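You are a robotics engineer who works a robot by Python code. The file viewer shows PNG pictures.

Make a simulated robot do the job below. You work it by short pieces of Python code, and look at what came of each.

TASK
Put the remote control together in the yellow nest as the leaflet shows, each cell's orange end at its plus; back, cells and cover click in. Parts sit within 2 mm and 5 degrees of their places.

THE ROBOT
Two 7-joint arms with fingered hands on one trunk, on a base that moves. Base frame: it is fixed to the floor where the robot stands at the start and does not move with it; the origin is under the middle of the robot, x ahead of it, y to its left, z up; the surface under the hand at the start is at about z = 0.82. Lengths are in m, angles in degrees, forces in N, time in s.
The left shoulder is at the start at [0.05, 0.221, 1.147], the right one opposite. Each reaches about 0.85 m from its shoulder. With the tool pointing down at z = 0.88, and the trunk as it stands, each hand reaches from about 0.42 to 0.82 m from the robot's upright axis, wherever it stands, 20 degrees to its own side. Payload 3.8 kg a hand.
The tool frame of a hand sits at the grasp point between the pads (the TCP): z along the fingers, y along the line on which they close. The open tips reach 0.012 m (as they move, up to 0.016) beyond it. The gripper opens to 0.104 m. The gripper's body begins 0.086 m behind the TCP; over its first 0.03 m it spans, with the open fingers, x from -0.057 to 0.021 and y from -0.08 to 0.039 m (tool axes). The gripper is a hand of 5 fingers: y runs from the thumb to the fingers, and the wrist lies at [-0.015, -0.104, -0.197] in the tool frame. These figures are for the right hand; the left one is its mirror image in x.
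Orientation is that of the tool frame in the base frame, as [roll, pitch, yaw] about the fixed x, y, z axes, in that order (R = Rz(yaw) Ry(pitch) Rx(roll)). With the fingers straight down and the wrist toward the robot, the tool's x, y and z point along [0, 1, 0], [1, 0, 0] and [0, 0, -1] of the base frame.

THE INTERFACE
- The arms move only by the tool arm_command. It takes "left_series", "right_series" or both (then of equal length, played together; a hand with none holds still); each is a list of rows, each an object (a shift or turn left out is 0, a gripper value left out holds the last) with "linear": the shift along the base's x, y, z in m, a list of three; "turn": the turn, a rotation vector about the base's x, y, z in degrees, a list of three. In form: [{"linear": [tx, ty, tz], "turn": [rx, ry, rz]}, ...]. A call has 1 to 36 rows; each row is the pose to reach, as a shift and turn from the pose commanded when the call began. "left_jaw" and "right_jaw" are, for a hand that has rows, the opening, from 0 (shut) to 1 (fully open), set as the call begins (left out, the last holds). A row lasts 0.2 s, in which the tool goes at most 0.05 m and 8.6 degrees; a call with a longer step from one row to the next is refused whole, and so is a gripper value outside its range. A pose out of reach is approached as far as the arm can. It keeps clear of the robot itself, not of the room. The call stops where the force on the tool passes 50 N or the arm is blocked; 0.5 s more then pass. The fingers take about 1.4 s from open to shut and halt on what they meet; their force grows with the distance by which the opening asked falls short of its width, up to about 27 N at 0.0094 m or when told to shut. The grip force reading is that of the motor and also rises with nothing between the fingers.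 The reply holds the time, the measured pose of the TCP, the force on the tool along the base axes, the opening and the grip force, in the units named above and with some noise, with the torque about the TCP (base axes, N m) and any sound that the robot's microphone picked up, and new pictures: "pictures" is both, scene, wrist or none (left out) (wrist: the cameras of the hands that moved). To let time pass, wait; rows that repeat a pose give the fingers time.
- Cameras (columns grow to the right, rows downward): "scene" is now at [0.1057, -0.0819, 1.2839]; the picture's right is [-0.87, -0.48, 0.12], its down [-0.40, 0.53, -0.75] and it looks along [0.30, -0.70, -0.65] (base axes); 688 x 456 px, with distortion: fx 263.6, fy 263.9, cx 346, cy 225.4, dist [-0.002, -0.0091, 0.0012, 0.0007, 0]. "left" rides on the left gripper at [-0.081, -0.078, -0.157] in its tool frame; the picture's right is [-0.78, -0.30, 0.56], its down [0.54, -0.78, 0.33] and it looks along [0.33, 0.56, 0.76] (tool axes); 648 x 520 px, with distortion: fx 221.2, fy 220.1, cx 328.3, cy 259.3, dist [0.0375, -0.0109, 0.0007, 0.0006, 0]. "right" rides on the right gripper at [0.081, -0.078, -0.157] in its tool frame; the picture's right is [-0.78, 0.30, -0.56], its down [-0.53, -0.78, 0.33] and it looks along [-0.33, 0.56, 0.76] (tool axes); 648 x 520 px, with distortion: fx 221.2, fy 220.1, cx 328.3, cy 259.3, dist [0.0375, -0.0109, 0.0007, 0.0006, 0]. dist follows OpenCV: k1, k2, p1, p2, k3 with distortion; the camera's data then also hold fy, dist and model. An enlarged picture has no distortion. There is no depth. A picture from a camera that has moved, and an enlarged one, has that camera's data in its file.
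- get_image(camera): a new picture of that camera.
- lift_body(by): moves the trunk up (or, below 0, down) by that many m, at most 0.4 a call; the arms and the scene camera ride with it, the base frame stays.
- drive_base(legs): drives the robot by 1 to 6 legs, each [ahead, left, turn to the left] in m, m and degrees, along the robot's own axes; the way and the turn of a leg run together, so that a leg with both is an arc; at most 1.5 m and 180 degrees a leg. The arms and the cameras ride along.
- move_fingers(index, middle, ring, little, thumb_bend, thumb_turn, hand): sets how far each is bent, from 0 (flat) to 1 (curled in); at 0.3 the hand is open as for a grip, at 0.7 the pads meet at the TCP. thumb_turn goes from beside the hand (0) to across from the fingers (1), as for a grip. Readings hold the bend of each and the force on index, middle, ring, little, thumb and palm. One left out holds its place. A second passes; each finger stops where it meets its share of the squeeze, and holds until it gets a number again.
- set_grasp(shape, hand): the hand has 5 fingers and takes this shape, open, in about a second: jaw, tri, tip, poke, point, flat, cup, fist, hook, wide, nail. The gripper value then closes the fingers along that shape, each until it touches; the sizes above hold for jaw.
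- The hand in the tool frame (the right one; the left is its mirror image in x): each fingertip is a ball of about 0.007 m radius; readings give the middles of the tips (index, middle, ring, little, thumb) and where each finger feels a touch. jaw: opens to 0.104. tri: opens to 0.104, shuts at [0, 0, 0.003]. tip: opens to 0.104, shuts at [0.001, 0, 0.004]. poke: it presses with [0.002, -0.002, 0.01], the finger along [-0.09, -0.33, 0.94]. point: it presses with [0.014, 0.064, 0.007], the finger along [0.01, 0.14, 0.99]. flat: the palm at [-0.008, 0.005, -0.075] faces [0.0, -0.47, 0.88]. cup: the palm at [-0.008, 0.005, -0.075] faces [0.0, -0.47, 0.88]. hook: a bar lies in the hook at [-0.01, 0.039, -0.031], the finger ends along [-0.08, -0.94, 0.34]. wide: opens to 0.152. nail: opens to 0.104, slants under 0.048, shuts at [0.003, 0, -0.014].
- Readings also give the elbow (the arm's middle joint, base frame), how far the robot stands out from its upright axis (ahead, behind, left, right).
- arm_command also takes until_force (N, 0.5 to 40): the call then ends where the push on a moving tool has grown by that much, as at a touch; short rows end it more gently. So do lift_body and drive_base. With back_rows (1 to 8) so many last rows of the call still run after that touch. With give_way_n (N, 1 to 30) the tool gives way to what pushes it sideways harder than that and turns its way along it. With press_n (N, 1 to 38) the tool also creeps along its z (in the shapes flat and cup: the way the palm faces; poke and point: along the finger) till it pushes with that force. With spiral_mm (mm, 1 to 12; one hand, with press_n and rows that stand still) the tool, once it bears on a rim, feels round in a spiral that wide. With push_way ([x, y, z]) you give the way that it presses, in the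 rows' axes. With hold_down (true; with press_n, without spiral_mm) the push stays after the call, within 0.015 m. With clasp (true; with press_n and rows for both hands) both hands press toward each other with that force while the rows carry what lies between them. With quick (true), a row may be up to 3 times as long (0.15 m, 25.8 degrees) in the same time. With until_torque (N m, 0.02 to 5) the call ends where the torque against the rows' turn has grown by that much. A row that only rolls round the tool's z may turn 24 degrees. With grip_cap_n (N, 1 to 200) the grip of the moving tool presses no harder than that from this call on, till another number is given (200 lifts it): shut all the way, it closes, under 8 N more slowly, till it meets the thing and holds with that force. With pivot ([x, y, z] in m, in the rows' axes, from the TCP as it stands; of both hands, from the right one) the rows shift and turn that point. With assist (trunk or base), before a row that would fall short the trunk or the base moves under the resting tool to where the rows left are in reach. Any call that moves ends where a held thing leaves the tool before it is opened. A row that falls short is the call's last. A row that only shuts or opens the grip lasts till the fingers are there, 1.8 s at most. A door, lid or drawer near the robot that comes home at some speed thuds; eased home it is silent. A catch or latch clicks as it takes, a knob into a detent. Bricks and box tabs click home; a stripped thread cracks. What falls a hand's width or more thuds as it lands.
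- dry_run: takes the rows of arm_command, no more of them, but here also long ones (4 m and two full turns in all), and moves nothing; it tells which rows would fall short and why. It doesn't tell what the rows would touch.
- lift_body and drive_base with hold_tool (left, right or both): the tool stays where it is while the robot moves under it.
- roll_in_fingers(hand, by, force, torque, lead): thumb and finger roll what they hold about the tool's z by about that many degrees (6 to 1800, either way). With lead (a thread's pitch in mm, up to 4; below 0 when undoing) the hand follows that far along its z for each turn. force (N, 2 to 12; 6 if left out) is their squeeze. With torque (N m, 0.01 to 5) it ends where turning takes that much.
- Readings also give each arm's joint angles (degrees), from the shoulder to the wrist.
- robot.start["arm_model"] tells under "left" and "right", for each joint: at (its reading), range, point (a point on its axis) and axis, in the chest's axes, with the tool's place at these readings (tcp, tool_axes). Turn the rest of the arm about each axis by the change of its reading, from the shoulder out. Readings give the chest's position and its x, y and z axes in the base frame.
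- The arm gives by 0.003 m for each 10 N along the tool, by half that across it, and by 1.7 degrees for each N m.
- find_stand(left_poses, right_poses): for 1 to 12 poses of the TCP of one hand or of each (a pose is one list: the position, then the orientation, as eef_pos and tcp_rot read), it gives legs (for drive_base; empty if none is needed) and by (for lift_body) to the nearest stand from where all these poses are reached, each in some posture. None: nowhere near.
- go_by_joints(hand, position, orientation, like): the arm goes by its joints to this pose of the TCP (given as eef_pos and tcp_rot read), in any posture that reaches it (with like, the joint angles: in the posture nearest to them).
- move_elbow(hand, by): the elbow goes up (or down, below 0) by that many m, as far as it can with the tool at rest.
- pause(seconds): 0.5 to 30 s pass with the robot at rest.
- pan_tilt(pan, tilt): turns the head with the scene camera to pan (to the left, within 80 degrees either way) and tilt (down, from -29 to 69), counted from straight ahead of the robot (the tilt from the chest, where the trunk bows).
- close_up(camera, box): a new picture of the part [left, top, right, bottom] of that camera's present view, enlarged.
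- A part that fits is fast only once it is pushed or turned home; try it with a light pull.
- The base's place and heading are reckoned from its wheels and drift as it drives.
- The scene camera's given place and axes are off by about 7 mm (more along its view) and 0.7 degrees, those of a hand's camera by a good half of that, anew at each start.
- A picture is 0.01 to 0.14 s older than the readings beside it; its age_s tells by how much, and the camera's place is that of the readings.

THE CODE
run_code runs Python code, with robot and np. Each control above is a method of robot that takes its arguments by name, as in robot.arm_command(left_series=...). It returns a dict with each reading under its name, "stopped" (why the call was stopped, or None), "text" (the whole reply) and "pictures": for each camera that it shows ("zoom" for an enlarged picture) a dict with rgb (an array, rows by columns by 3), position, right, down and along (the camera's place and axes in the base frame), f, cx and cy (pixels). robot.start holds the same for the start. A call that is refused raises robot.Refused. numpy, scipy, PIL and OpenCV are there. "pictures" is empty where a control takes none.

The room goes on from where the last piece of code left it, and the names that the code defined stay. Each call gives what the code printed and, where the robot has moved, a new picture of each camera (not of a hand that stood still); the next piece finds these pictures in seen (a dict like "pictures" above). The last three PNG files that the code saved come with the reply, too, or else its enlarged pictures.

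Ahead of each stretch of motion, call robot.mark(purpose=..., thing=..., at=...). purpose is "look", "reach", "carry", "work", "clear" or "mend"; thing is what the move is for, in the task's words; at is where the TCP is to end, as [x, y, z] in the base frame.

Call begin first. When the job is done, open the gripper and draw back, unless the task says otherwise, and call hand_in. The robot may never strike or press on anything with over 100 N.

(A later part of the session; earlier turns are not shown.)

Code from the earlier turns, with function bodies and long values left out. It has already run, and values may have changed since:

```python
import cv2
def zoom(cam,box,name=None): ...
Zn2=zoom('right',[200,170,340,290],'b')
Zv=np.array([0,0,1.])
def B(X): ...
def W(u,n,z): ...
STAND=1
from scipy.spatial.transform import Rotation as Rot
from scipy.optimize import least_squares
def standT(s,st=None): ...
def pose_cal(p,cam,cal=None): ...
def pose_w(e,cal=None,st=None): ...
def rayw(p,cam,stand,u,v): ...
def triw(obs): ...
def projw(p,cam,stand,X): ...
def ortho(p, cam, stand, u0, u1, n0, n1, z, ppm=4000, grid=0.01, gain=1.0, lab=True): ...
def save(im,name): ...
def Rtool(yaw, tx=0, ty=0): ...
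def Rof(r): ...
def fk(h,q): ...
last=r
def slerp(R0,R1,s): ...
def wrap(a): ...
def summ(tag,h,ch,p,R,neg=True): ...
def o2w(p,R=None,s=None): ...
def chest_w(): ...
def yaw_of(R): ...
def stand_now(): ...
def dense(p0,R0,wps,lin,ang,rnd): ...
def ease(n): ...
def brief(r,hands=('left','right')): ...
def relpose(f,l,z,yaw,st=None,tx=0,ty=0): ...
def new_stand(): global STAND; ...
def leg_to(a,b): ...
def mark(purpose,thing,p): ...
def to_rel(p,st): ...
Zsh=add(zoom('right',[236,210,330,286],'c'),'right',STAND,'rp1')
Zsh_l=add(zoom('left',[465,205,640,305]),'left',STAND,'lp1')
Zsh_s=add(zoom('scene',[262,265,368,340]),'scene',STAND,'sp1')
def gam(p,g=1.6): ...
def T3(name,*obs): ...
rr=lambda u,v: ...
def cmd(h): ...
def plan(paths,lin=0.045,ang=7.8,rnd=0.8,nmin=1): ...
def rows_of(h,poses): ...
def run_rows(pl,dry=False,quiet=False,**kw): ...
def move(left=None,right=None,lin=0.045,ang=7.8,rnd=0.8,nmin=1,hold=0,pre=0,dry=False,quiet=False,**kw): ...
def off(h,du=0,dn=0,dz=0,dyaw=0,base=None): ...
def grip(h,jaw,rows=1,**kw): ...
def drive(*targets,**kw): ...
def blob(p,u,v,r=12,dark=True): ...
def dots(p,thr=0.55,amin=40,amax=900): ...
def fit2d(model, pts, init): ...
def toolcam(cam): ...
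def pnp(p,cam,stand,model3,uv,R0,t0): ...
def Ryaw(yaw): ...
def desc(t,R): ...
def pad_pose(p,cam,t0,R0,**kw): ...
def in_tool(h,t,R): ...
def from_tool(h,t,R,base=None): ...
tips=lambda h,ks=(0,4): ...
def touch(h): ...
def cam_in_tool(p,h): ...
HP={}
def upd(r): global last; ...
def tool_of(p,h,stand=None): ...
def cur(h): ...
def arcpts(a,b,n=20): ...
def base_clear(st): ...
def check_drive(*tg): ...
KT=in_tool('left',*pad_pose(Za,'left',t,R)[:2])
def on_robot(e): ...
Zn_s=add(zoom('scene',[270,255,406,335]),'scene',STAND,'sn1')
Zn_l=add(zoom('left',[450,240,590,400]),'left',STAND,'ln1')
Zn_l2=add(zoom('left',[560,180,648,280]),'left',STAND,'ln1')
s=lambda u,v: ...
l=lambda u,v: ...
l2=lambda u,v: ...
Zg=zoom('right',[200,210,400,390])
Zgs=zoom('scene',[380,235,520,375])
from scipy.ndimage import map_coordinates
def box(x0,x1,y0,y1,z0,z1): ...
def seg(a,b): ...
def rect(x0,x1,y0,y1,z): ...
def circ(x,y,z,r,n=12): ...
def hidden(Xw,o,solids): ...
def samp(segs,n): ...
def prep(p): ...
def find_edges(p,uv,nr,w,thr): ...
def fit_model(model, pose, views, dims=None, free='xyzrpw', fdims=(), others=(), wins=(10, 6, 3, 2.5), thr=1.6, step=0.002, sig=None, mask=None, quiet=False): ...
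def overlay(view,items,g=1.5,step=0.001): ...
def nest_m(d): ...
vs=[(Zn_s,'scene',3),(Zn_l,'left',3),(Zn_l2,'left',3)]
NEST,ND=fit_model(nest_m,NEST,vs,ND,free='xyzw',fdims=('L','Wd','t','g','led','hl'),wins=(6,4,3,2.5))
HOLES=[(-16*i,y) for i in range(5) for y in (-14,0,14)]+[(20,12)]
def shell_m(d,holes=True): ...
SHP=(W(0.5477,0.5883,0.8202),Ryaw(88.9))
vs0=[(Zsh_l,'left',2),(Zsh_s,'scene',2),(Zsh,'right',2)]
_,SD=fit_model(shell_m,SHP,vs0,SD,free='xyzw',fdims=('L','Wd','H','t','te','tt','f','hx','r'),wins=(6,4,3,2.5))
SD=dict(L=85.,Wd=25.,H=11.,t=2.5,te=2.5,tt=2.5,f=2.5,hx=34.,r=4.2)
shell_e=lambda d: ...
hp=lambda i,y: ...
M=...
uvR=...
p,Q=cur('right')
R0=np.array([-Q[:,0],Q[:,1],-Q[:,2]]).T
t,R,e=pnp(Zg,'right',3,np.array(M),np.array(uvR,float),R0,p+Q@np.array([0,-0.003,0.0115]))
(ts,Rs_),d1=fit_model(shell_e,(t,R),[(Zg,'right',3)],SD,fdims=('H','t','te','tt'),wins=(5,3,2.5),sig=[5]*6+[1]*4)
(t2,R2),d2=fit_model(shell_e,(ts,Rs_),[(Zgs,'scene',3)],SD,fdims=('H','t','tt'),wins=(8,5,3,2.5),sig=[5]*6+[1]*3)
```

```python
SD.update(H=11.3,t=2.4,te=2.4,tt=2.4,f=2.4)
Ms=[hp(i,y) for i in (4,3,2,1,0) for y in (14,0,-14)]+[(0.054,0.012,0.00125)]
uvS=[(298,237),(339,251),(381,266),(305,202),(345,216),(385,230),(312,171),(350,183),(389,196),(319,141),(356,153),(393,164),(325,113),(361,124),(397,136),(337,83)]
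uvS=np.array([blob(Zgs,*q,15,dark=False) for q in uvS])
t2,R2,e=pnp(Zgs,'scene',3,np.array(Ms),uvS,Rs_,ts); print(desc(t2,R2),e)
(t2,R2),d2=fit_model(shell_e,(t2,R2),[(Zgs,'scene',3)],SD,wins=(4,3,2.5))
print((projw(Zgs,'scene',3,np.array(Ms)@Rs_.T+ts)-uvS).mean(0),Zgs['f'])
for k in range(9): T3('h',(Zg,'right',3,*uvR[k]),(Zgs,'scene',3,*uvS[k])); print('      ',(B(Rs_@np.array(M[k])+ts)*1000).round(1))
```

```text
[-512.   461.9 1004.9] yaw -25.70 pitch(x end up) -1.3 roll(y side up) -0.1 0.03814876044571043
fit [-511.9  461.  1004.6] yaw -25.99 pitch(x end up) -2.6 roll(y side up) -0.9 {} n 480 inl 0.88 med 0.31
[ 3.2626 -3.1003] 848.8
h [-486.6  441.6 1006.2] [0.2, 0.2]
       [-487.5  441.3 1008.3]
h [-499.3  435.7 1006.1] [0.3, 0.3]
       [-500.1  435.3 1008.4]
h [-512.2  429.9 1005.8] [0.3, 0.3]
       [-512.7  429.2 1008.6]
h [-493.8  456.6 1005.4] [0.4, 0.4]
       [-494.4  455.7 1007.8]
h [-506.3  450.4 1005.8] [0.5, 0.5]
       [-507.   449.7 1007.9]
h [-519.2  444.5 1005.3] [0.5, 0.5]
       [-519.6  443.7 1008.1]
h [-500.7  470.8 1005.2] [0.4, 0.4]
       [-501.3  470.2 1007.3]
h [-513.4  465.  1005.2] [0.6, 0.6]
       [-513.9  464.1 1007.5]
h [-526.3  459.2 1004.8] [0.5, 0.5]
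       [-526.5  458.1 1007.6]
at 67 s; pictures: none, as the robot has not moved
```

```python
def tool_for(part_pose,inhand):
    t,R=part_pose; a,Ra=inhand; Q=R@Ra.T; return t-Q@a,Q
def shift(pose,dx=0,dy=0,dz=0,rx=0,ry=0,rz=0):
    t,R=pose; return t+R@np.array([dx,dy,dz])/1000,R@Rot.from_rotvec([rx,ry,rz],degrees=True).as_matrix()
SHT=in_tool('right',ts-0.001*Zv,Rs_)
g1=tool_for(shift(NEST,dz=25),SHT)
mark('carry','front shell',tool_for(shift(NEST,dz=10),SHT)[0])
wp=[(W(-0.44,0.55,0.93),Rtool(22)),(g1[0]+0.02*Zv,g1[1]),g1]
move(right=wp,dry=True)
r=move(right=wp,lin=0.04,pictures='both')
Zg=zoom('right',[190,200,410,400]); Zgs=zoom('scene',[270,240,406,330]); Zl=zoom('left',[450,180,648,400])
sp=from_tool('right',*SHT)
for v,nm in [((Zg,'right',3),'a'),((Zgs,'scene',3),'b'),((Zl,'left',3),'c')]: save(overlay(v,[(shell_e(SD),sp),(nest_m(ND),NEST)]),nm)
```

```text
rows 10 every row is in reach
t 69.7 stopped: None
  right [-0.3667  0.5975  0.8596] yaw 1.6 tilt [-1.  -1.5] F [ 0.5 -0.4  0.1] w 0.0414 g 12.7 ff [5.9, 6.3, 0.1, 0.0, 12.1, 0.1] 
     q [83.3, 28.1, -91.0, 110.4, 37.0, -84.5, 85.2] elb [-0.702  0.426  1.08 ]
  > right joints allow a turn about the tool's z of: [100.0, -220.0]
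at 70 s; pictures: scene, right, a.png, b.png, c.png
```

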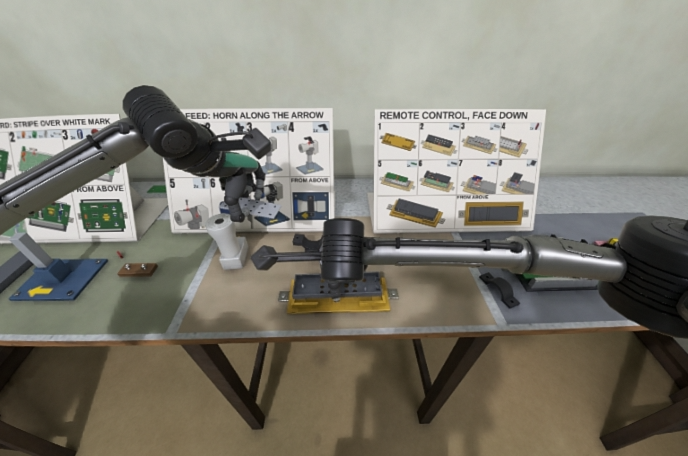

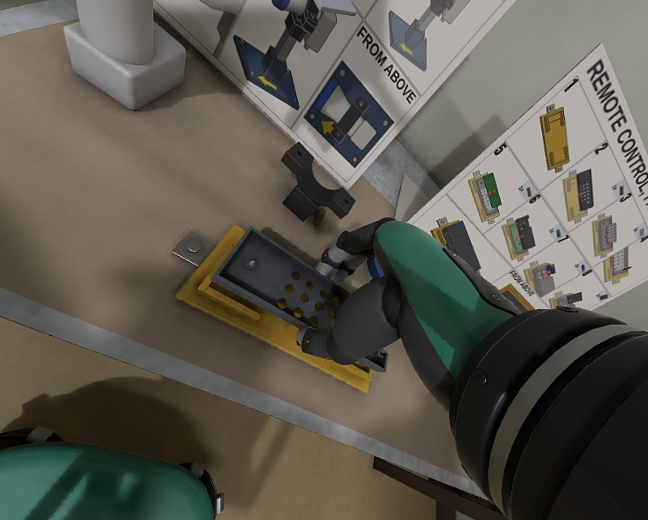

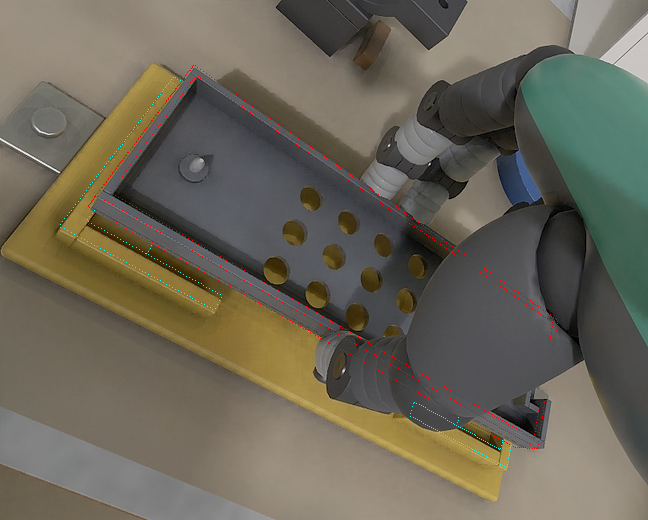

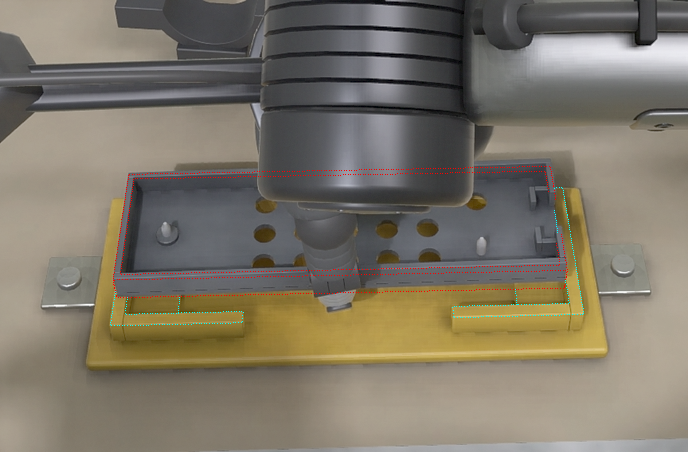

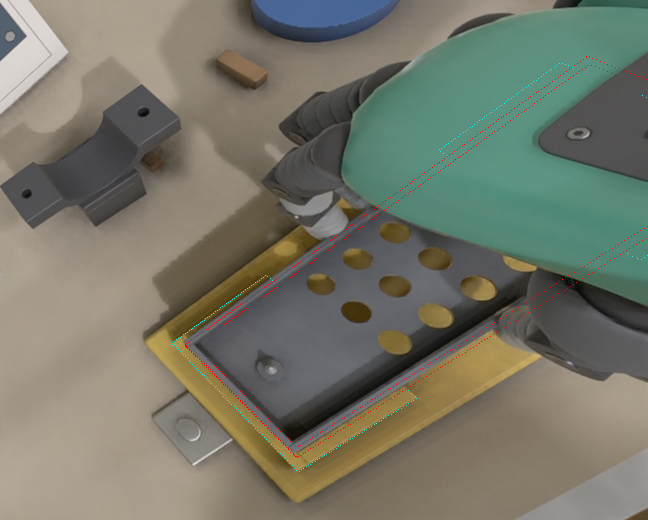

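```python
def pose_w(e,cal=None,st=None):
    if '_fix' in e['p']: return e['p']['_fix']
    R,t=pose_cal(e['p'],e['cam'],cal); Rs,ts=standT(e['stand'],st); return Rs@R,Rs@t+ts
def align_view(v,model,dims,pose,others=(),free='xyzrpw',sig=(2,2,2,.25,.25,.25),wins=(7,4,3,2.5),**kw):
    v[0].pop('_fix',None)
    (t,R),_=fit_model(model,pose,[v],dims,free=free,sig=[s for c,s in zip('xyzrpw',sig) if c in free],others=others,wins=wins,**kw)
    Rc,tc=pose_w(dict(p=v[0],cam=v[1],stand=v[2])); D=pose[1]@R.T
    v[0]['_fix']=(D@Rc,pose[0]+D@(tc-t))
def polymask(p,*polys):
    m=np.zeros(p['rgb'].shape[:2],np.uint8)
    for q in polys: cv2.fillPoly(m,[np.array(q,np.int32)],1)
    p['_mask']=m>0
def relto(ref,pose):
    d=ref[1].T@(pose[0]-ref[0])*1000; rv=Rot.from_matrix(ref[1].T@pose[1]).as_rotvec(degrees=True); return np.r_[d,rv].round(2)
polymask(Zg,[(355,180),(420,60),(648,30),(648,520),(560,395),(450,435),(310,400),(310,330),(400,325),(425,255)])
polymask(Zgs,[(255,0),(490,0),(480,212),(385,215),(362,315),(308,315),(290,212),(255,200)])
polymask(Zl,[(260,180),(340,50),(648,0),(648,380),(490,350),(490,305),(530,268),(360,215),(320,245)])
VR,VS,VL=(Zg,'right',3),(Zgs,'scene',3),(Zl,'left',3)
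oth=[(sp,shell_m(SD)[1])]
for v in (VS,VL,VR): align_view(v,nest_m,ND,NEST,oth)
for vv in ([VS,VL],[VS,VR],[VL,VR],[VS,VL,VR]):
    ps,_=fit_model(shell_e,shift(sp,dy=0.7),vv,SD,wins=(5,4,3,2.5),sig=(2,2,2,1,1,1)); print('   ',relto(NEST,ps))
for v,nm in [(VR,'a'),(VS,'b'),(VL,'c')]: save(overlay(v,[(shell_e(SD),ps),(nest_m(ND),NEST)]),nm)
```

```text
fit [-371.   594.   820.5] yaw -89.43 pitch(x end up) 0.0 roll(y side up) 0.0 {} n 161 inl 0.95 med 0.16
fit [-371.1  595.1  819.5] yaw -89.42 pitch(x end up) 0.0 roll(y side up) -0.0 {} n 83 inl 0.94 med 0.12
fit [-371.6  594.4  818.2] yaw -89.20 pitch(x end up) 0.4 roll(y side up) -0.0 {} n 116 inl 0.90 med 0.14
fit [-369.1  595.7  845.6] yaw -89.44 pitch(x end up) 1.2 roll(y side up) 0.6 {} n 597 inl 0.98 med 0.23
    [-2.03  0.79 26.38  0.61 -1.2  -0.03]
fit [-369.2  595.5  845.9] yaw -89.59 pitch(x end up) 1.3 roll(y side up) 0.7 {} n 655 inl 0.91 med 0.38
    [-1.87  0.6  26.71  0.69 -1.26 -0.19]
fit [-369.1  595.8  845.1] yaw -89.41 pitch(x end up) 0.3 roll(y side up) 1.1 {} n 510 inl 0.95 med 0.24
    [-1.99  0.88 25.93  1.06 -0.25 -0.01]
fit [-369.2  595.6  845.7] yaw -89.52 pitch(x end up) 1.2 roll(y side up) 0.7 {} n 881 inl 0.90 med 0.32
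    [-1.94  0.73 26.53  0.7  -1.21 -0.11]
at 70 s; pictures: a.png, b.png, c.png
```

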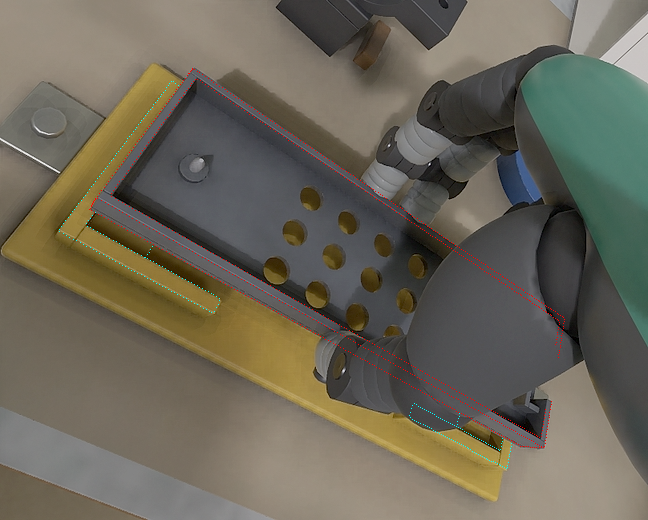

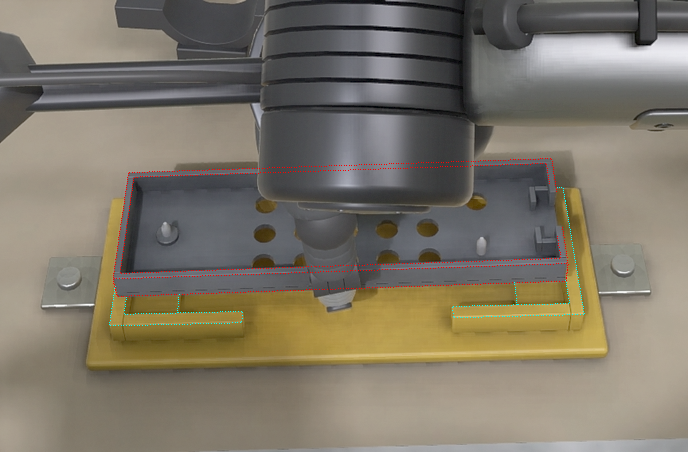

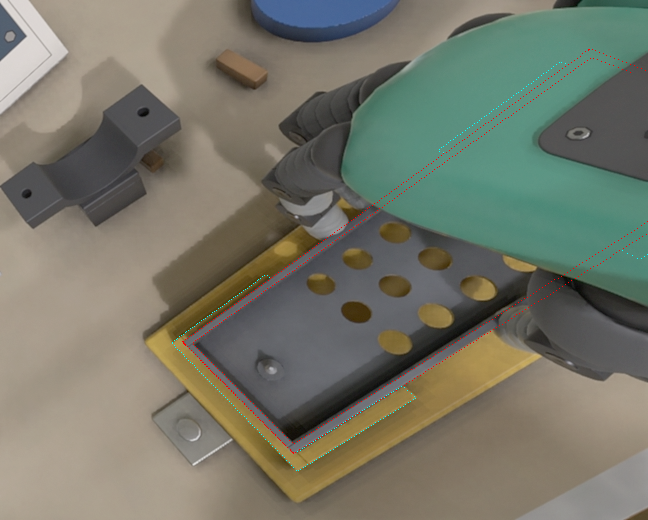

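```python
def corrected(h,meas,target):
    D=target[1]@meas[1].T; p,R=cmd(h); return target[0]+D@(p-meas[0]),D@R
ps=shift(ps,ry=0.3); SHT=in_tool('right',*ps)
r=move(right=[corrected('right',ps,shift(NEST,dz=17.5))],lin=0.004,hold=1,pictures='both')
def look_shell(zr=(190,200,410,400)):
    global Zg,Zgs,Zl,VR,VS,VL
    Zg=zoom('right',zr); Zgs=zoom('scene',[270,240,406,330]); Zl=zoom('left',[450,180,648,400])
    polymask(Zg,[(355,180),(420,60),(648,30),(648,520),(560,395),(450,435),(310,400),(310,330),(400,325),(425,255)])
    polymask(Zgs,[(255,0),(490,0),(480,240),(385,240),(365,335),(305,335),(290,240),(255,230)])
    polymask(Zl,[(255,180),(340,50),(648,0),(648,400),(480,370),(480,305),(520,280),(360,235),(315,265)])
    VR,VS,VL=(Zg,'right',STAND),(Zgs,'scene',STAND),(Zl,'left',STAND)
    sp=from_tool('right',*SHT); print('pred',relto(NEST,sp)); oth=[(sp,shell_m(SD)[1])]
    for v in (VS,VL,VR): align_view(v,nest_m,ND,NEST,oth)
    for vv in ([VS,VL],[VS,VR],[VL,VR],[VS,VL,VR]):
        ps,_=fit_model(shell_e,sp,vv,SD,wins=(3.5,3,2.5),sig=(2,2,2,1,1,1),quiet=True); print('   ',relto(NEST,ps))
    for v,nm in [(VR,'a'),(VS,'b'),(VL,'c')]: save(overlay(v,[(shell_e(SD),ps),(nest_m(ND),NEST)]),nm)
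    return ps
ps=look_shell()
```

```text
t 70.8 stopped: None
  right [-0.372   0.5973  0.8504] yaw 1.6 tilt [ 0.  -0.7] F [ 0.1  0.5 -0.1] w 0.0414 g 11.7 ff [5.8, 6.3, 0.0, 0.0, 12.1, 0.1] 
     q [82.1, 29.1, -91.0, 110.1, 36.9, -82.8, 85.0] elb [-0.707  0.427  1.077]
  > right joints allow a turn about the tool's z of: [110.0, -220.0]
pred [ 3.2   0.22 17.39 -0.33 -0.09 -0.17]
fit [-370.8  593.9  820.6] yaw -89.43 pitch(x end up) 0.0 roll(y side up) 0.0 {} n 172 inl 0.87 med 0.14
fit [-371.2  595.1  819.7] yaw -89.43 pitch(x end up) 0.0 roll(y side up) -0.0 {} n 132 inl 0.96 med 0.07
fit [-370.2  594.8  818.9] yaw -89.00 pitch(x end up) -0.4 roll(y side up) -0.0 {} n 127 inl 0.88 med 0.37
    [ 3.42  0.14 17.52  0.38  0.72 -0.18]
    [ 3.45  0.56 15.54 -0.24 -0.97 -0.51]
    [ 3.6  -0.17 16.31 -0.11 -0.24 -0.25]
    [ 3.66 -0.36 16.77 -0.34 -0.81 -0.42]
at 71 s; pictures: scene, right, a.png, b.png, c.png
```

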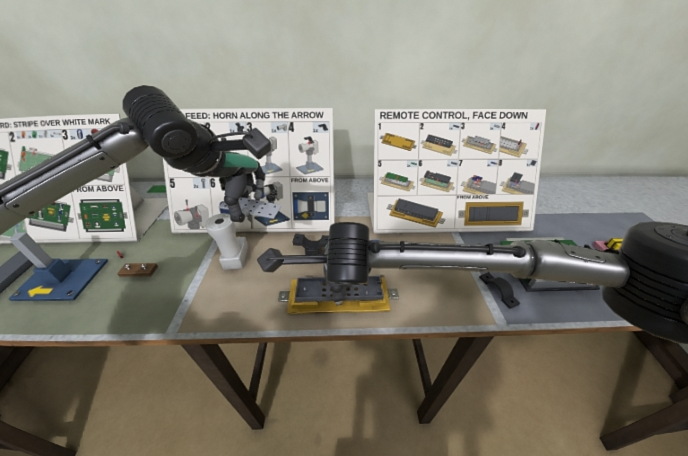

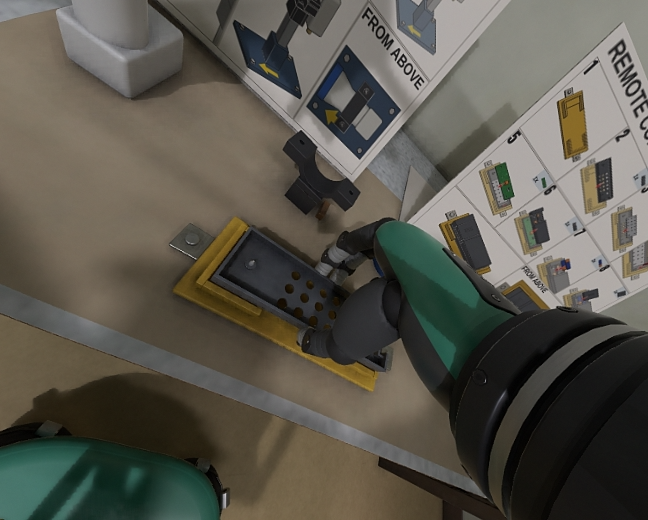

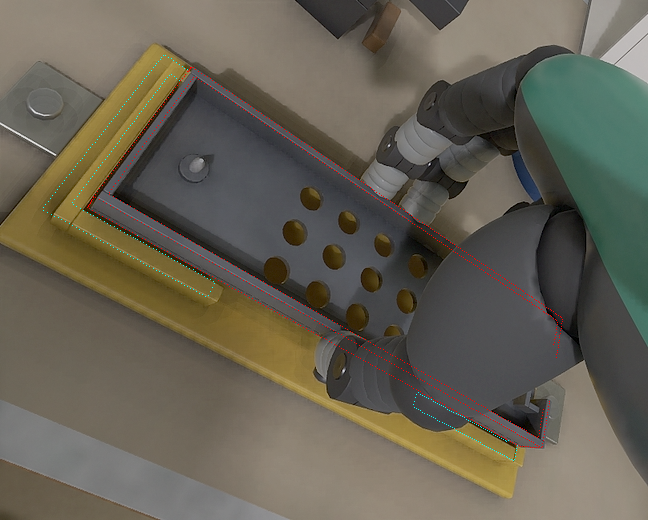

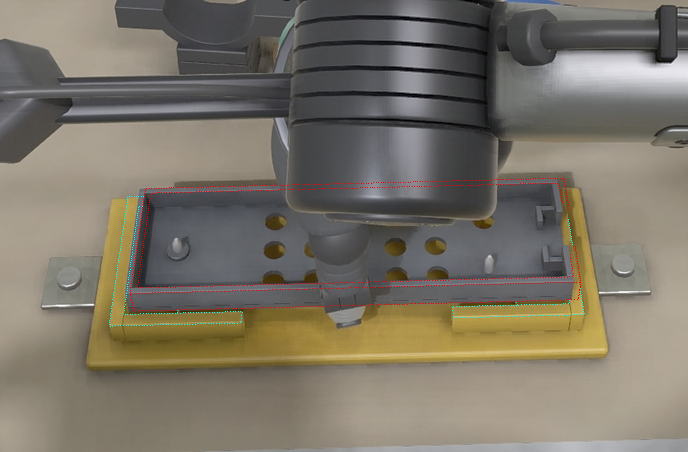

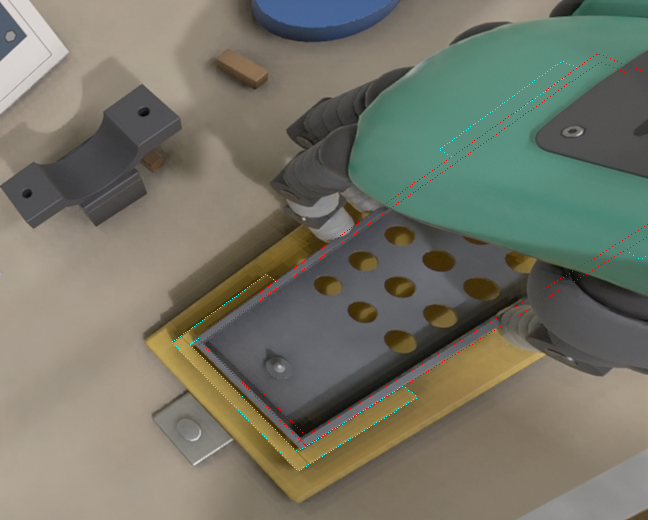

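```python
import itertools
def grads(p,s=1.3):
    if '_d' not in p:
        g=[cv2.GaussianBlur(c,(0,0),s-0.5) for c in prep(p)]
        p['_d']=(np.stack([cv2.Sobel(c,cv2.CV_32F,1,0,ksize=3)/8 for c in g],-1),np.stack([cv2.Sobel(c,cv2.CV_32F,0,1,ksize=3)/8 for c in g],-1))
    return p['_d']
def coarse(model,dims,pose,views,rng,others=(),step=0.002,cap=3.5,top=1):
    segs,boxes=model(dims); P,T=samp(segs,[max(1,int(np.linalg.norm(s[1]-s[0])/step)) for s in segs]); t,R=pose; Xw=P@R.T+t
    G=np.array(list(itertools.product(*[rng.get(c,[0]) for c in 'xyzrpw'])),float); sc=np.zeros(len(G))
    for p,cam,st in views:
        uv=projw(p,cam,st,Xw); tg=projw(p,cam,st,Xw+1e-4*T@R.T)-uv; tg/=np.linalg.norm(tg,axis=1)[:,None]+1e-12; nr=np.c_[-tg[:,1],tg[:,0]]
        H,Wd=p['rgb'].shape[:2]; o=pose_w(dict(p=p,cam=cam,stand=st))[1]
        ok=(uv[:,0]>5)&(uv[:,0]<Wd-6)&(uv[:,1]>5)&(uv[:,1]<H-6)&~hidden(Xw,o,[((t,R),boxes)]+list(others))
        if p.get('_mask') is not None: ok&=~p['_mask'][np.clip(uv[:,1].astype(int),0,H-1),np.clip(uv[:,0].astype(int),0,Wd-1)]
        if not ok.any(): continue
        J=[]
        for k in range(6):
            v=np.zeros(6);v[k]=1; t1,R1=shift(pose,*v); J.append(projw(p,cam,st,P[ok]@R1.T+t1)-uv[ok])
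        J=np.array(J); gx,gy=grads(p); n=nr[ok]
        for a in range(0,len(G),500):
            q=np.rint(uv[ok][None]+np.einsum('gk,knd->gnd',G[a:a+500],J)).astype(int); x=q[...,0].clip(0,Wd-1);y=q[...,1].clip(0,H-1)
            m=np.linalg.norm(gx[y,x]*n[None,:,0,None]+gy[y,x]*n[None,:,1,None],axis=2)/1.73
            sc[a:a+500]+=np.tanh(m/cap).sum(1)
    k=sc.argmax(); return shift(pose,*G[k])
ar=lambda a,s:np.arange(-a,a+1e-6,s)
def shell_h(d):
    S,Bx=shell_m(d,False)
    for x,y in HOLES: S+=circ(d['hx']+x,y,d['f'],d['r'],10)
    return S,Bx
def align2(v,model,dims,pose,others=(),r=3,**kw):
    v[0].pop('_fix',None); c=coarse(model,dims,pose,[v],dict(x=ar(r,0.4),y=ar(r,0.4),z=ar(2,1),w=ar(0.3,0.3)),others)
    (t,R),_=fit_model(model,c,[v],dims,sig=(1,1,1,.1,.1,.15),others=others,wins=(3,2.5),**kw)
    Rc,tc=pose_w(dict(p=v[0],cam=v[1],stand=v[2])); D=pose[1]@R.T
    v[0]['_fix']=(D@Rc,pose[0]+D@(tc-t))
sp=shift(NEST,1.5,0,17.3); oth=[(sp,shell_m(SD)[1])]
for v in (VS,VL,VR): align2(v,nest_m,ND,NEST,oth)
for vv in ([VS,VL],[VS,VR],[VL,VR],[VS,VL,VR]):
    c=coarse(shell_h,SD,sp,vv,dict(x=ar(2.5,0.5),y=ar(2,0.5),z=ar(2,0.5),p=ar(0.6,0.6),w=ar(0.4,0.4)))
    ps,_=fit_model(shell_h,c,vv,SD,wins=(3,2.5),sig=(2,2,2,1,1,1)); print('   ',relto(NEST,ps))
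for v,nm in [(VR,'a'),(VS,'b'),(VL,'c')]: save(overlay(v,[(shell_h(SD),ps),(nest_m(ND),NEST)]),nm)
print(B(cmd('right')[0]),B(cur('right')[0]),B(o2w(last['right_eef_pos'])))
```

```text
fit [-370.9  593.8  820.8] yaw -89.43 pitch(x end up) 0.0 roll(y side up) 0.0 {} n 169 inl 0.97 med 0.15
fit [-371.2  595.2  819.6] yaw -89.39 pitch(x end up) 0.0 roll(y side up) 0.0 {} n 110 inl 0.97 med 0.08
fit [-373.4  594.7  819.3] yaw -89.12 pitch(x end up) 0.0 roll(y side up) -0.0 {} n 112 inl 0.96 med 0.30
fit [-372.2  594.8  835.4] yaw -89.50 pitch(x end up) 0.5 roll(y side up) -0.5 {} n 691 inl 0.92 med 0.39
    [ 1.14 -0.08 16.24 -0.54 -0.47 -0.11]
fit [-372.4  594.6  835.7] yaw -89.68 pitch(x end up) 0.5 roll(y side up) -0.4 {} n 794 inl 0.96 med 0.40
    [ 1.31 -0.31 16.57 -0.4  -0.54 -0.29]
fit [-372.2  594.9  834.8] yaw -89.46 pitch(x end up) -0.5 roll(y side up) -0.3 {} n 693 inl 0.86 med 0.38
    [ 1.09 -0.07 15.65 -0.31  0.5  -0.06]
fit [-372.4  594.7  835.6] yaw -89.65 pitch(x end up) 0.6 roll(y side up) -0.4 {} n 1073 inl 0.90 med 0.42
    [ 1.26 -0.21 16.42 -0.4  -0.55 -0.26]
[-0.3711  0.5974  0.8503] [-0.372   0.5973  0.8504] [-0.3701  0.5974  0.8492]
at 71 s; pictures: a.png, b.png, c.png
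```

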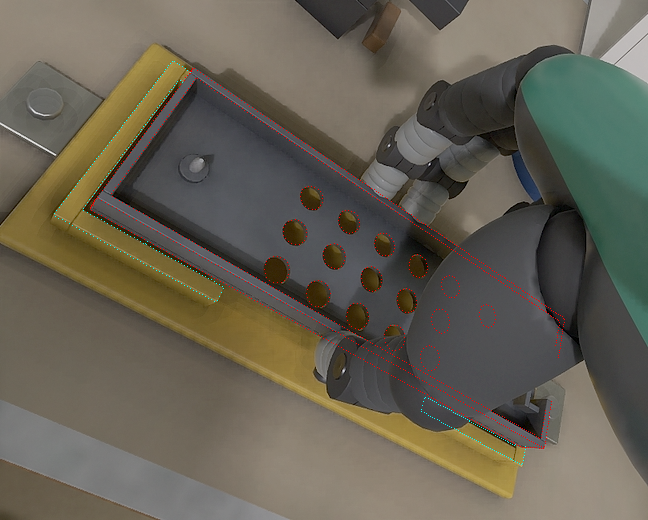

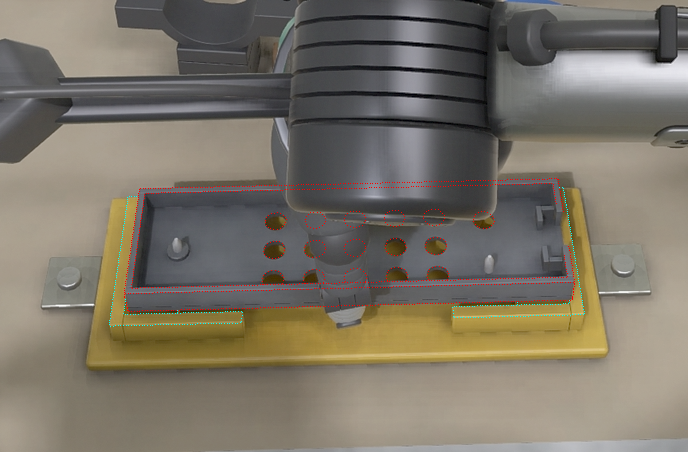

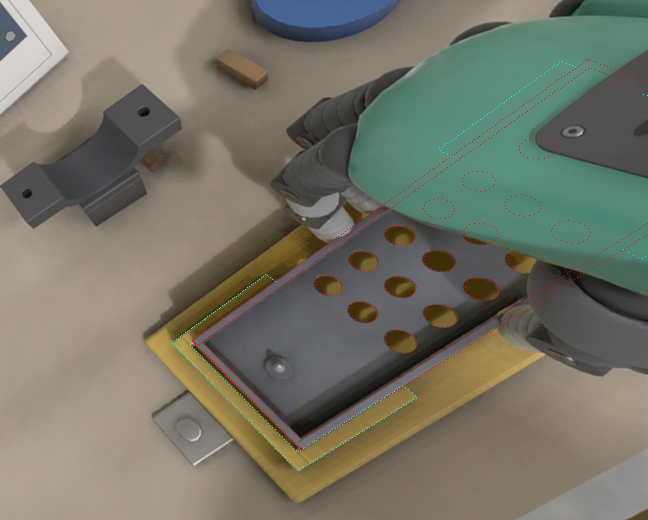

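```python
def cur(h):
    a,Ra=tool_of(HP[h],h); b,Rb=o2w(last[h+'_eef_pos'],Rof(last[h+'_tcp_rot'])); return (a+b)/2,slerp(Ra,Rb,0.5)
ps=shift(NEST,1.2,-0.15,16.3,-0.4,-0.3,-0.15); SHT=in_tool('right',*ps)
a=corrected('right',ps,shift(NEST,dz=16.3))
rows=[a,a]+[off('right',0,0,-0.0015*k,base=a) for k in range(1,7)]
r=run_rows({'right':rows},until_force=3,pictures='both')
def look_part(hand,model,dims,inhand,masks,boxes=None,rng=None,pred=None):
    out=[]
    for cam,bx in (boxes or BOXES).items():
        p=zoom(cam,bx)
        if cam in masks: polymask(p,*masks[cam])
        out.append((p,cam,STAND))
    sp=pred or from_tool(hand,*inhand); print('pred',relto(NEST,sp))
    return out,sp
BOXES=dict(scene=[270,240,406,330],left=[450,180,648,400],right=(190,200,410,400))
MK=dict(right=[[(355,180),(420,60),(648,30),(648,520),(560,395),(450,435),(310,400),(310,330),(400,325),(425,255)]],scene=[[(255,0),(500,0),(500,240),(385,240),(375,345),(305,345),(290,240),(255,230)]],left=[[(255,180),(340,50),(648,0),(648,400),(480,370),(480,305),(520,280),(360,235),(315,265)]])
vv,sp=look_part('right',shell_h,SD,SHT,MK)
for v in vv: align2(v,nest_m,ND,NEST,[(sp,shell_m(SD)[1])],quiet=True)
c=coarse(shell_h,SD,sp,vv,dict(x=ar(2.5,0.5),y=ar(2,0.5),z=ar(2,0.5),p=ar(1.2,0.6),w=ar(0.4,0.4)),[(NEST,nest_m(ND)[1])])
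ps,_=fit_model(shell_h,c,vv,SD,wins=(3,2.5),sig=(2,2,2,1,1,1),others=[(NEST,nest_m(ND)[1])]); print('   ',relto(NEST,ps))
for v,nm in zip(vv,'abc'): save(overlay(v,[(shell_h(SD),ps),(nest_m(ND),NEST)]),nm)
```

```text
t 73.2 stopped: stopped in row 8 (right hand): the force on the tool changed by as much as was asked; the commanded pose now lies on the row's line, as far along as the tool got
  right [-0.3689  0.5971  0.8422] yaw 1.6 tilt [-0.4 -0.7] F [-0.   0.3  1. ] w 0.0418 g 12.6 ff [6.1, 6.2, 0.0, 0.0, 12.3, 0.1] 
     q [81.2, 28.7, -91.6, 109.7, 35.3, -82.4, 85.6] elb [-0.706  0.427  1.07 ]
  > right joints allow a turn about the tool's z of: [110.0, -220.0]
  > stopped in row 8 (right hand): the force on the tool changed by as much as was asked; the commanded pose now lies on the row's line, as far along as the tool got
pred [-0.92 -0.29  8.65  0.07 -0.39 -0.18]
fit [-370.9  594.5  828.1] yaw -89.47 pitch(x end up) 0.3 roll(y side up) 0.1 {} n 985 inl 0.89 med 0.33
    [-0.25 -0.37  8.88  0.09 -0.29 -0.07]
at 73 s; pictures: scene, right, a.png, b.png, c.png
```

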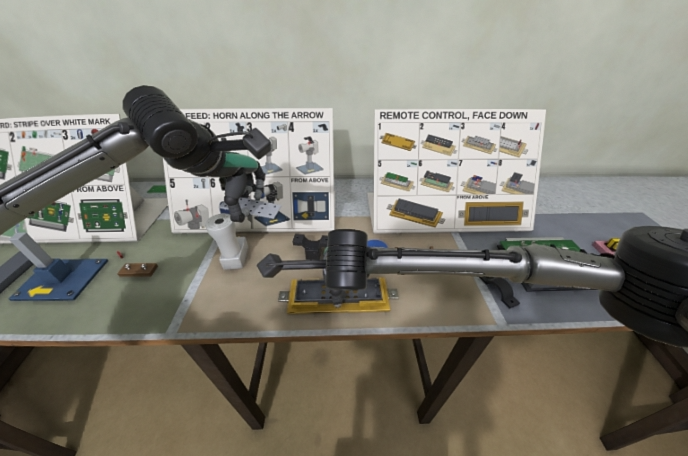

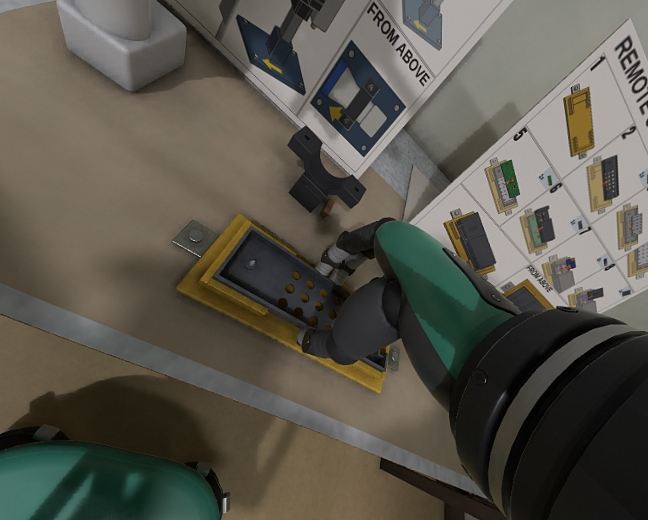

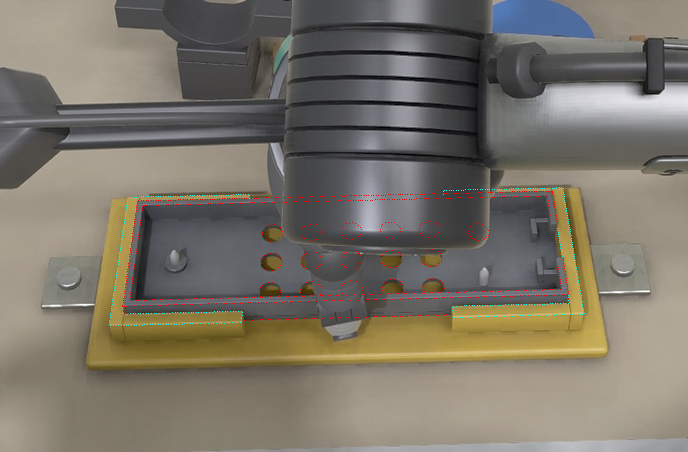

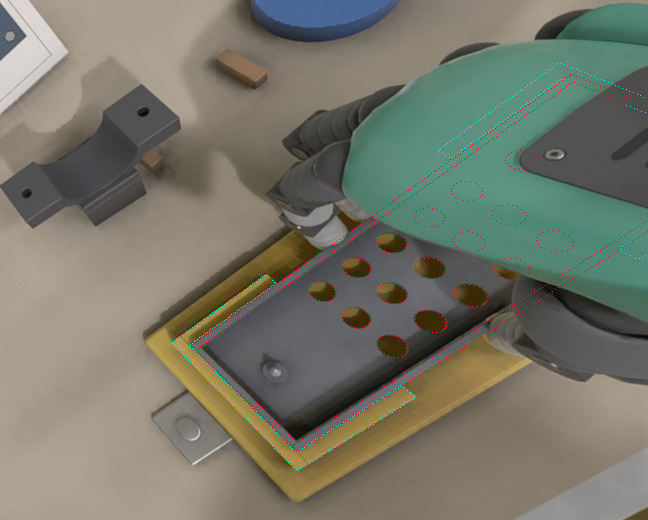

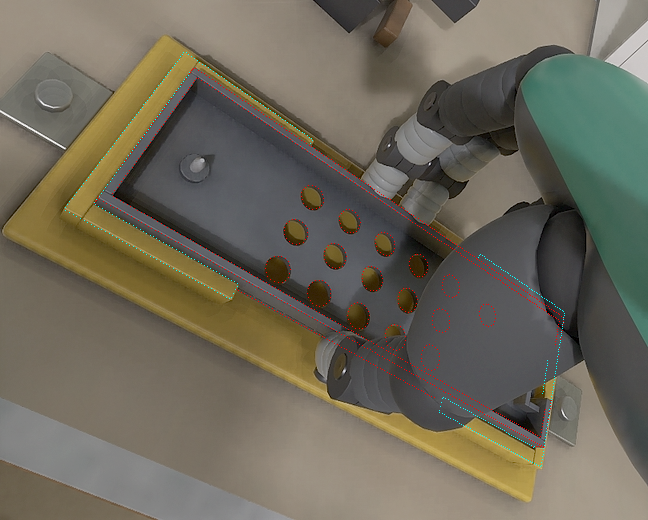

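```python
mark('clear','front shell',W(-0.59,0.58,0.93))
r=grip('right',0.62,rows=1,quiet=True)
r=move(right=[off('right',0,0,0.045),(W(-0.45,0.59,0.915),Rtool(15)),(W(-0.59,0.58,0.93),Rtool(55))],pictures='both')
Zgs=zoom('scene',[280,262,396,325]); Zl=zoom('left',[450,180,648,400]); Zg=zoom('right',[200,110,360,290])
vv=[(Zgs,'scene',STAND),(Zl,'left',STAND),(Zg,'right',STAND)]; sp=ps
for v in vv: align2(v,nest_m,ND,NEST,[(sp,shell_m(SD)[1])])
ps,SD2=fit_model(shell_h,sp,vv,SD,fdims=('L','Wd','H','t','te','tt','f','hx','r'),wins=(3,2.5),sig=(2,2,2,1,1,1)+(0.5,)*9,others=[(NEST,nest_m(ND)[1])]); print('   ',relto(NEST,ps))
for v,nm in zip(vv,'abc'): save(overlay(v,[(shell_h(SD2),ps),(nest_m(ND),NEST)]),nm)
```

```text
t 77.2 stopped: None
  right [-0.5881  0.5808  0.9299] yaw 55.3 tilt [-0.4  0.3] F [ 1.5  0.1 -0.3] w 0.0666 g 0.1 ff [0.0, 0.1, 0.0, 0.1, 0.0, 0.0] 
     q [84.3, 77.1, -79.0, 115.9, 98.0, -53.4, -19.0] elb [-0.875  0.266  1.133]
  > right joints allow a turn about the tool's z of: [170.0, -160.0]
fit [-370.8  594.2  820. ] yaw -89.39 pitch(x end up) -0.0 roll(y side up) -0.3 {} n 220 inl 0.99 med 0.08
fit [-370.8  595.1  817.5] yaw -89.32 pitch(x end up) -0.7 roll(y side up) -0.0 {} n 204 inl 0.94 med 0.15
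fit [-370.9  594.9  819. ] yaw -89.37 pitch(x end up) -0.1 roll(y side up) -0.0 {} n 211 inl 0.99 med 0.10
fit [-371.5  594.8  827.8] yaw -89.34 pitch(x end up) 0.0 roll(y side up) -0.0 {'L': np.float64(85.01), 'Wd': np.float64(25.1), 'H': np.float64(11.54), 't': np.float64(2.57), 'te': np.float64(2.41), 'tt': np.float64(2.56), 'f': np.float64(2.47), 'hx': np.float64(34.2), 'r': np.float64(4.35)} n 1733 inl 0.92 med 0.16
    [ 0.38 -0.08  8.62 -0.05 -0.04  0.06]
at 77 s; pictures: scene, right, a.png, b.png, c.png
```

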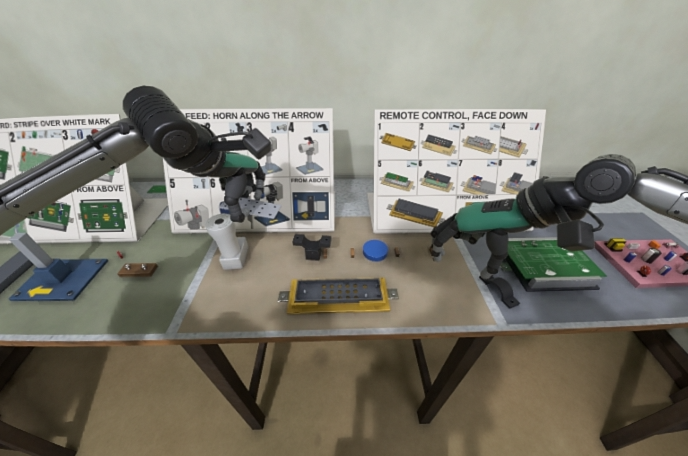

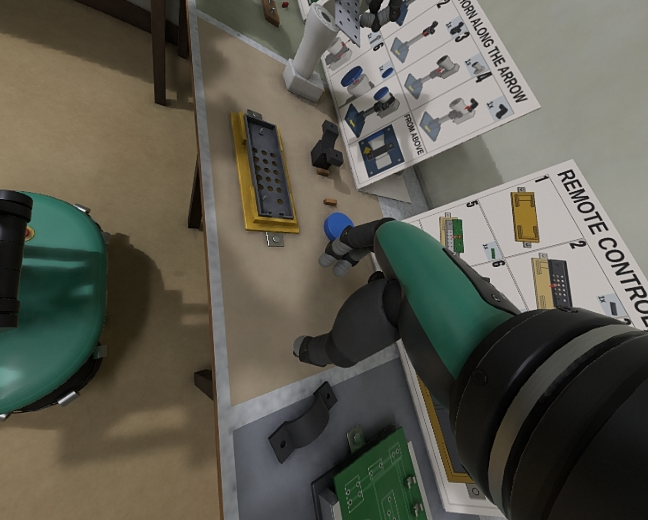

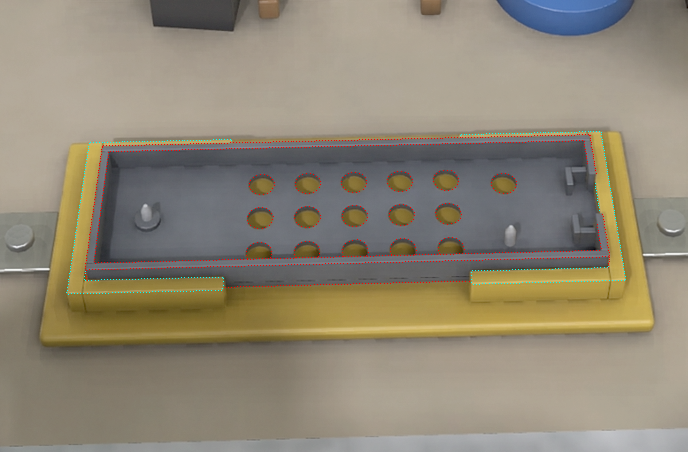

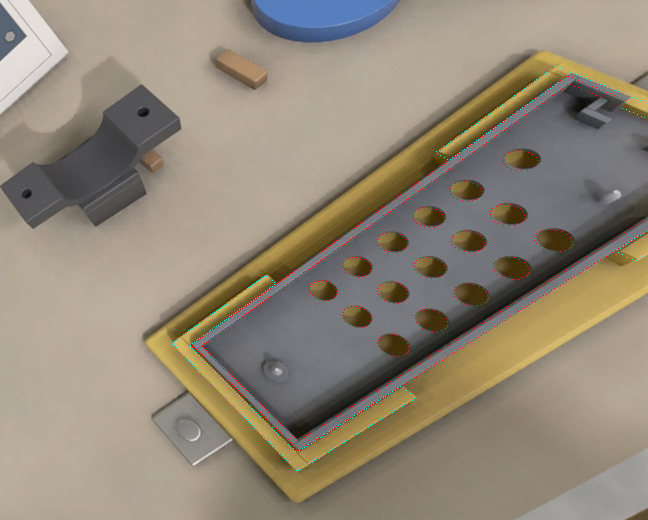

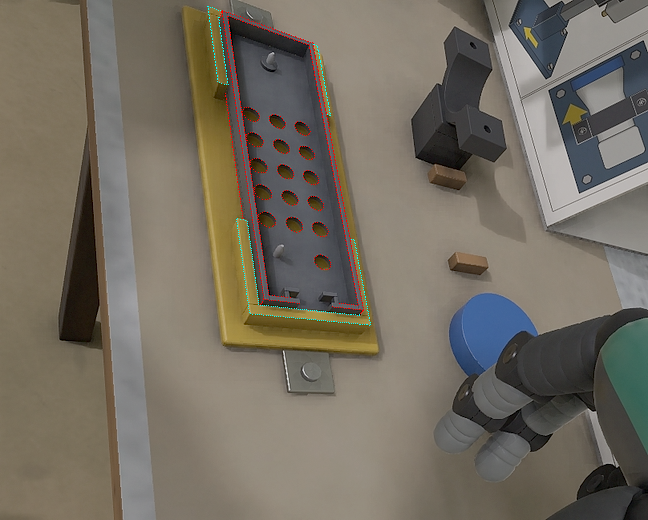

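```python
SD=dict(L=85.,Wd=25.,H=11.5,t=2.5,te=2.5,tt=2.5,f=2.5,hx=34.1,r=4.3); SHELL=shift(NEST,0.38,-0.08,8.65)
def refix(p,src): p['_fix']=src['_fix']; return p
Za=refix(zoom('scene',[352,270,402,303]),Zgs); Zb=refix(zoom('right',[250,185,310,233]),Zg); Zc=refix(zoom('left',[600,195,648,255]),Zl)
save(gam(Za,1.7),'a');save(gam(Zb,1.9),'b');save(gam(Zc,1.7),'c')
```

```text
at 77 s; pictures: a.png, b.png, c.png
```

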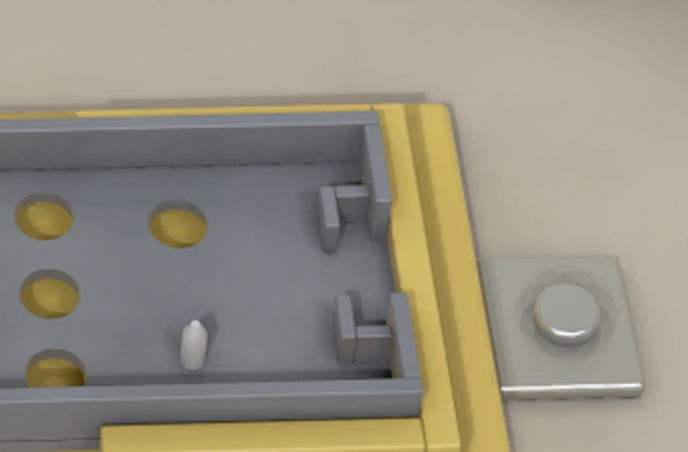

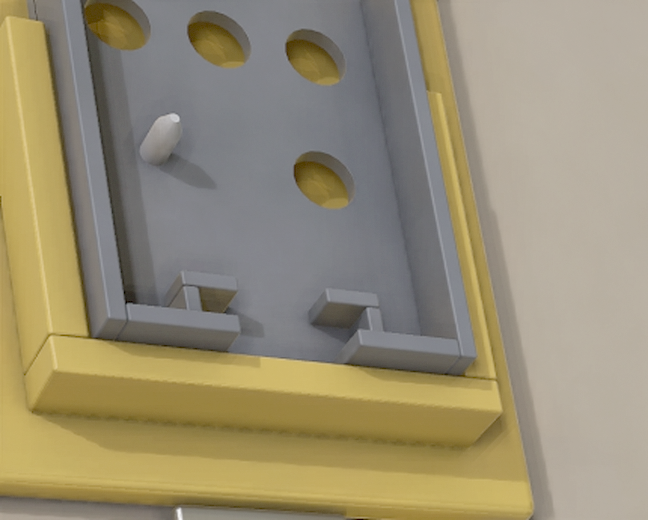

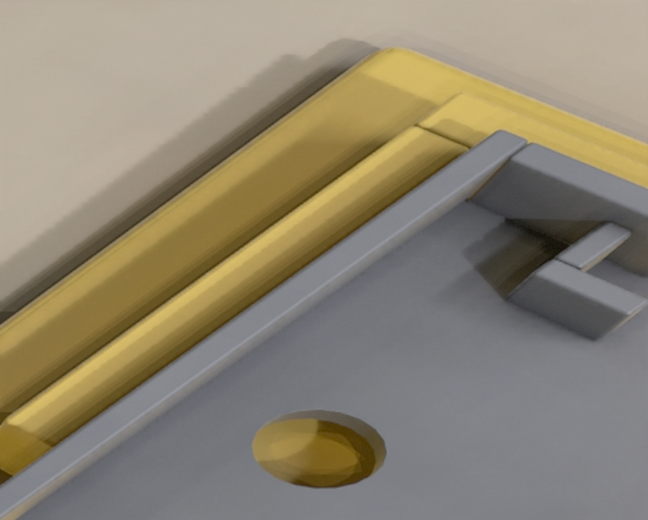

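```python
def TS(name,*obs,ref=None):
    ref=ref or SHELL; X,e=triw(obs); q=ref[1].T@(X-ref[0])*1000; print(name,q.round(2),e); return q
s=lambda u,v:(Za,'scene',3,u,v); rr=lambda u,v:(Zb,'right',3,u,v)
TS('pin tip',s(196,322),rr(175,117))
TS('pin foot',s(192,360),rr(153,153))
TS('wall notch far top outer',s(390,201),rr(356,341));TS('wall notch far top inner',s(374,201),rr(358,328))
TS('wall notch near top outer',s(406,293),rr(241,330));TS('wall notch near top inner',s(390,293),rr(239,315))
TS('far rib tip inner',s(339,218),rr(324,299));TS('far rib tip back',s(323,218),rr(327,289)); TS('far rib out back',s(319,186),rr(376,293))
TS('near rib tip inner',s(352,295),rr(238,289));TS('near rib tip back',s(335,295),rr(236,277)); TS('near rib out back',s(340,340),rr(181,271))
TS('far side corner',s(337,196),rr(367,307));TS('near side corner',s(356,326),rr(199,288))
TS('tail pin tip',(Zgs,'scene',3,146,204),(Zg,'right',3,273,52))
Zk2=zoom('left',[280,230,400,370]); t,R,e,n=pad_pose(Zk2,'left',*from_tool('left',*KT)); print(desc(t,R),e,n)
pt,Rt=tool_of(Zk2,'left'); KT=(Rt.T@(t-pt),Rt.T@R); print(KT[0]*1000); save(gam(Zk2,1.3),'a')
def onplane(view,u,v,pose,z=0):
    o,d=rayw(*view,u,v); t,R=pose; o=R.T@(o-t); d=R.T@d; return (o+d*(z/1000-o[2])/d[2])*1000
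print('hole',onplane((Zk2,'left',3),468.5,226.5,(t,R)),[onplane((Zk2,'left',3),*q,(t,R)).round(1) for q in [(445,80),(534,243),(455,226),(482,226)]])
```

```text
pin tip [ 54.31 -11.74  10.95] [0.1, 0.1]
pin foot [ 54.15 -11.75   2.09] [0.3, 0.3]
wall notch far top outer [84.8   7.94 11.85] [0.0, 0.0]
wall notch far top inner [82.53  8.71 11.2 ] [0.2, 0.2]
wall notch near top outer [84.98 -7.81 11.5 ] [0.3, 0.3]
wall notch near top inner [82.71 -7.64 11.31] [0.3, 0.3]
far rib tip inner [77.36  6.17  9.57] [0.5, 0.5]
far rib tip back [75.16  7.28  8.43] [0.4, 0.4]
far rib out back [75.17 13.74  8.46] [0.1, 0.1]
near rib tip inner [77.56 -6.18  9.07] [0.3, 0.3]
near rib tip back [75.25 -5.69  8.28] [0.2, 0.2]
near rib out back [ 75.1  -12.89   7.73] [0.3, 0.3]
far side corner [77.61 11.88  8.56] [0.2, 0.2]
near side corner [ 77.61 -11.05   8.32] [0.2, 0.2]
tail pin tip [-67.43  -0.2   11.63] [0.0, 0.0]
[-209.3  676.5  985.6] yaw -100.43 pitch(x end up) -6.8 roll(y side up) -1.2 0.07806664833441891 10
[ 2.4208  0.2942 -7.2702]
hole [ 42.6105 -12.5112   0.    ] [array([52.1, 20.4,  0. ]), array([ 52.4, -21.5,  -0. ]), array([ 40.2, -11.1,   0. ]), array([ 45.1, -13.7,   0. ])]
at 77 s; pictures: a.png
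```

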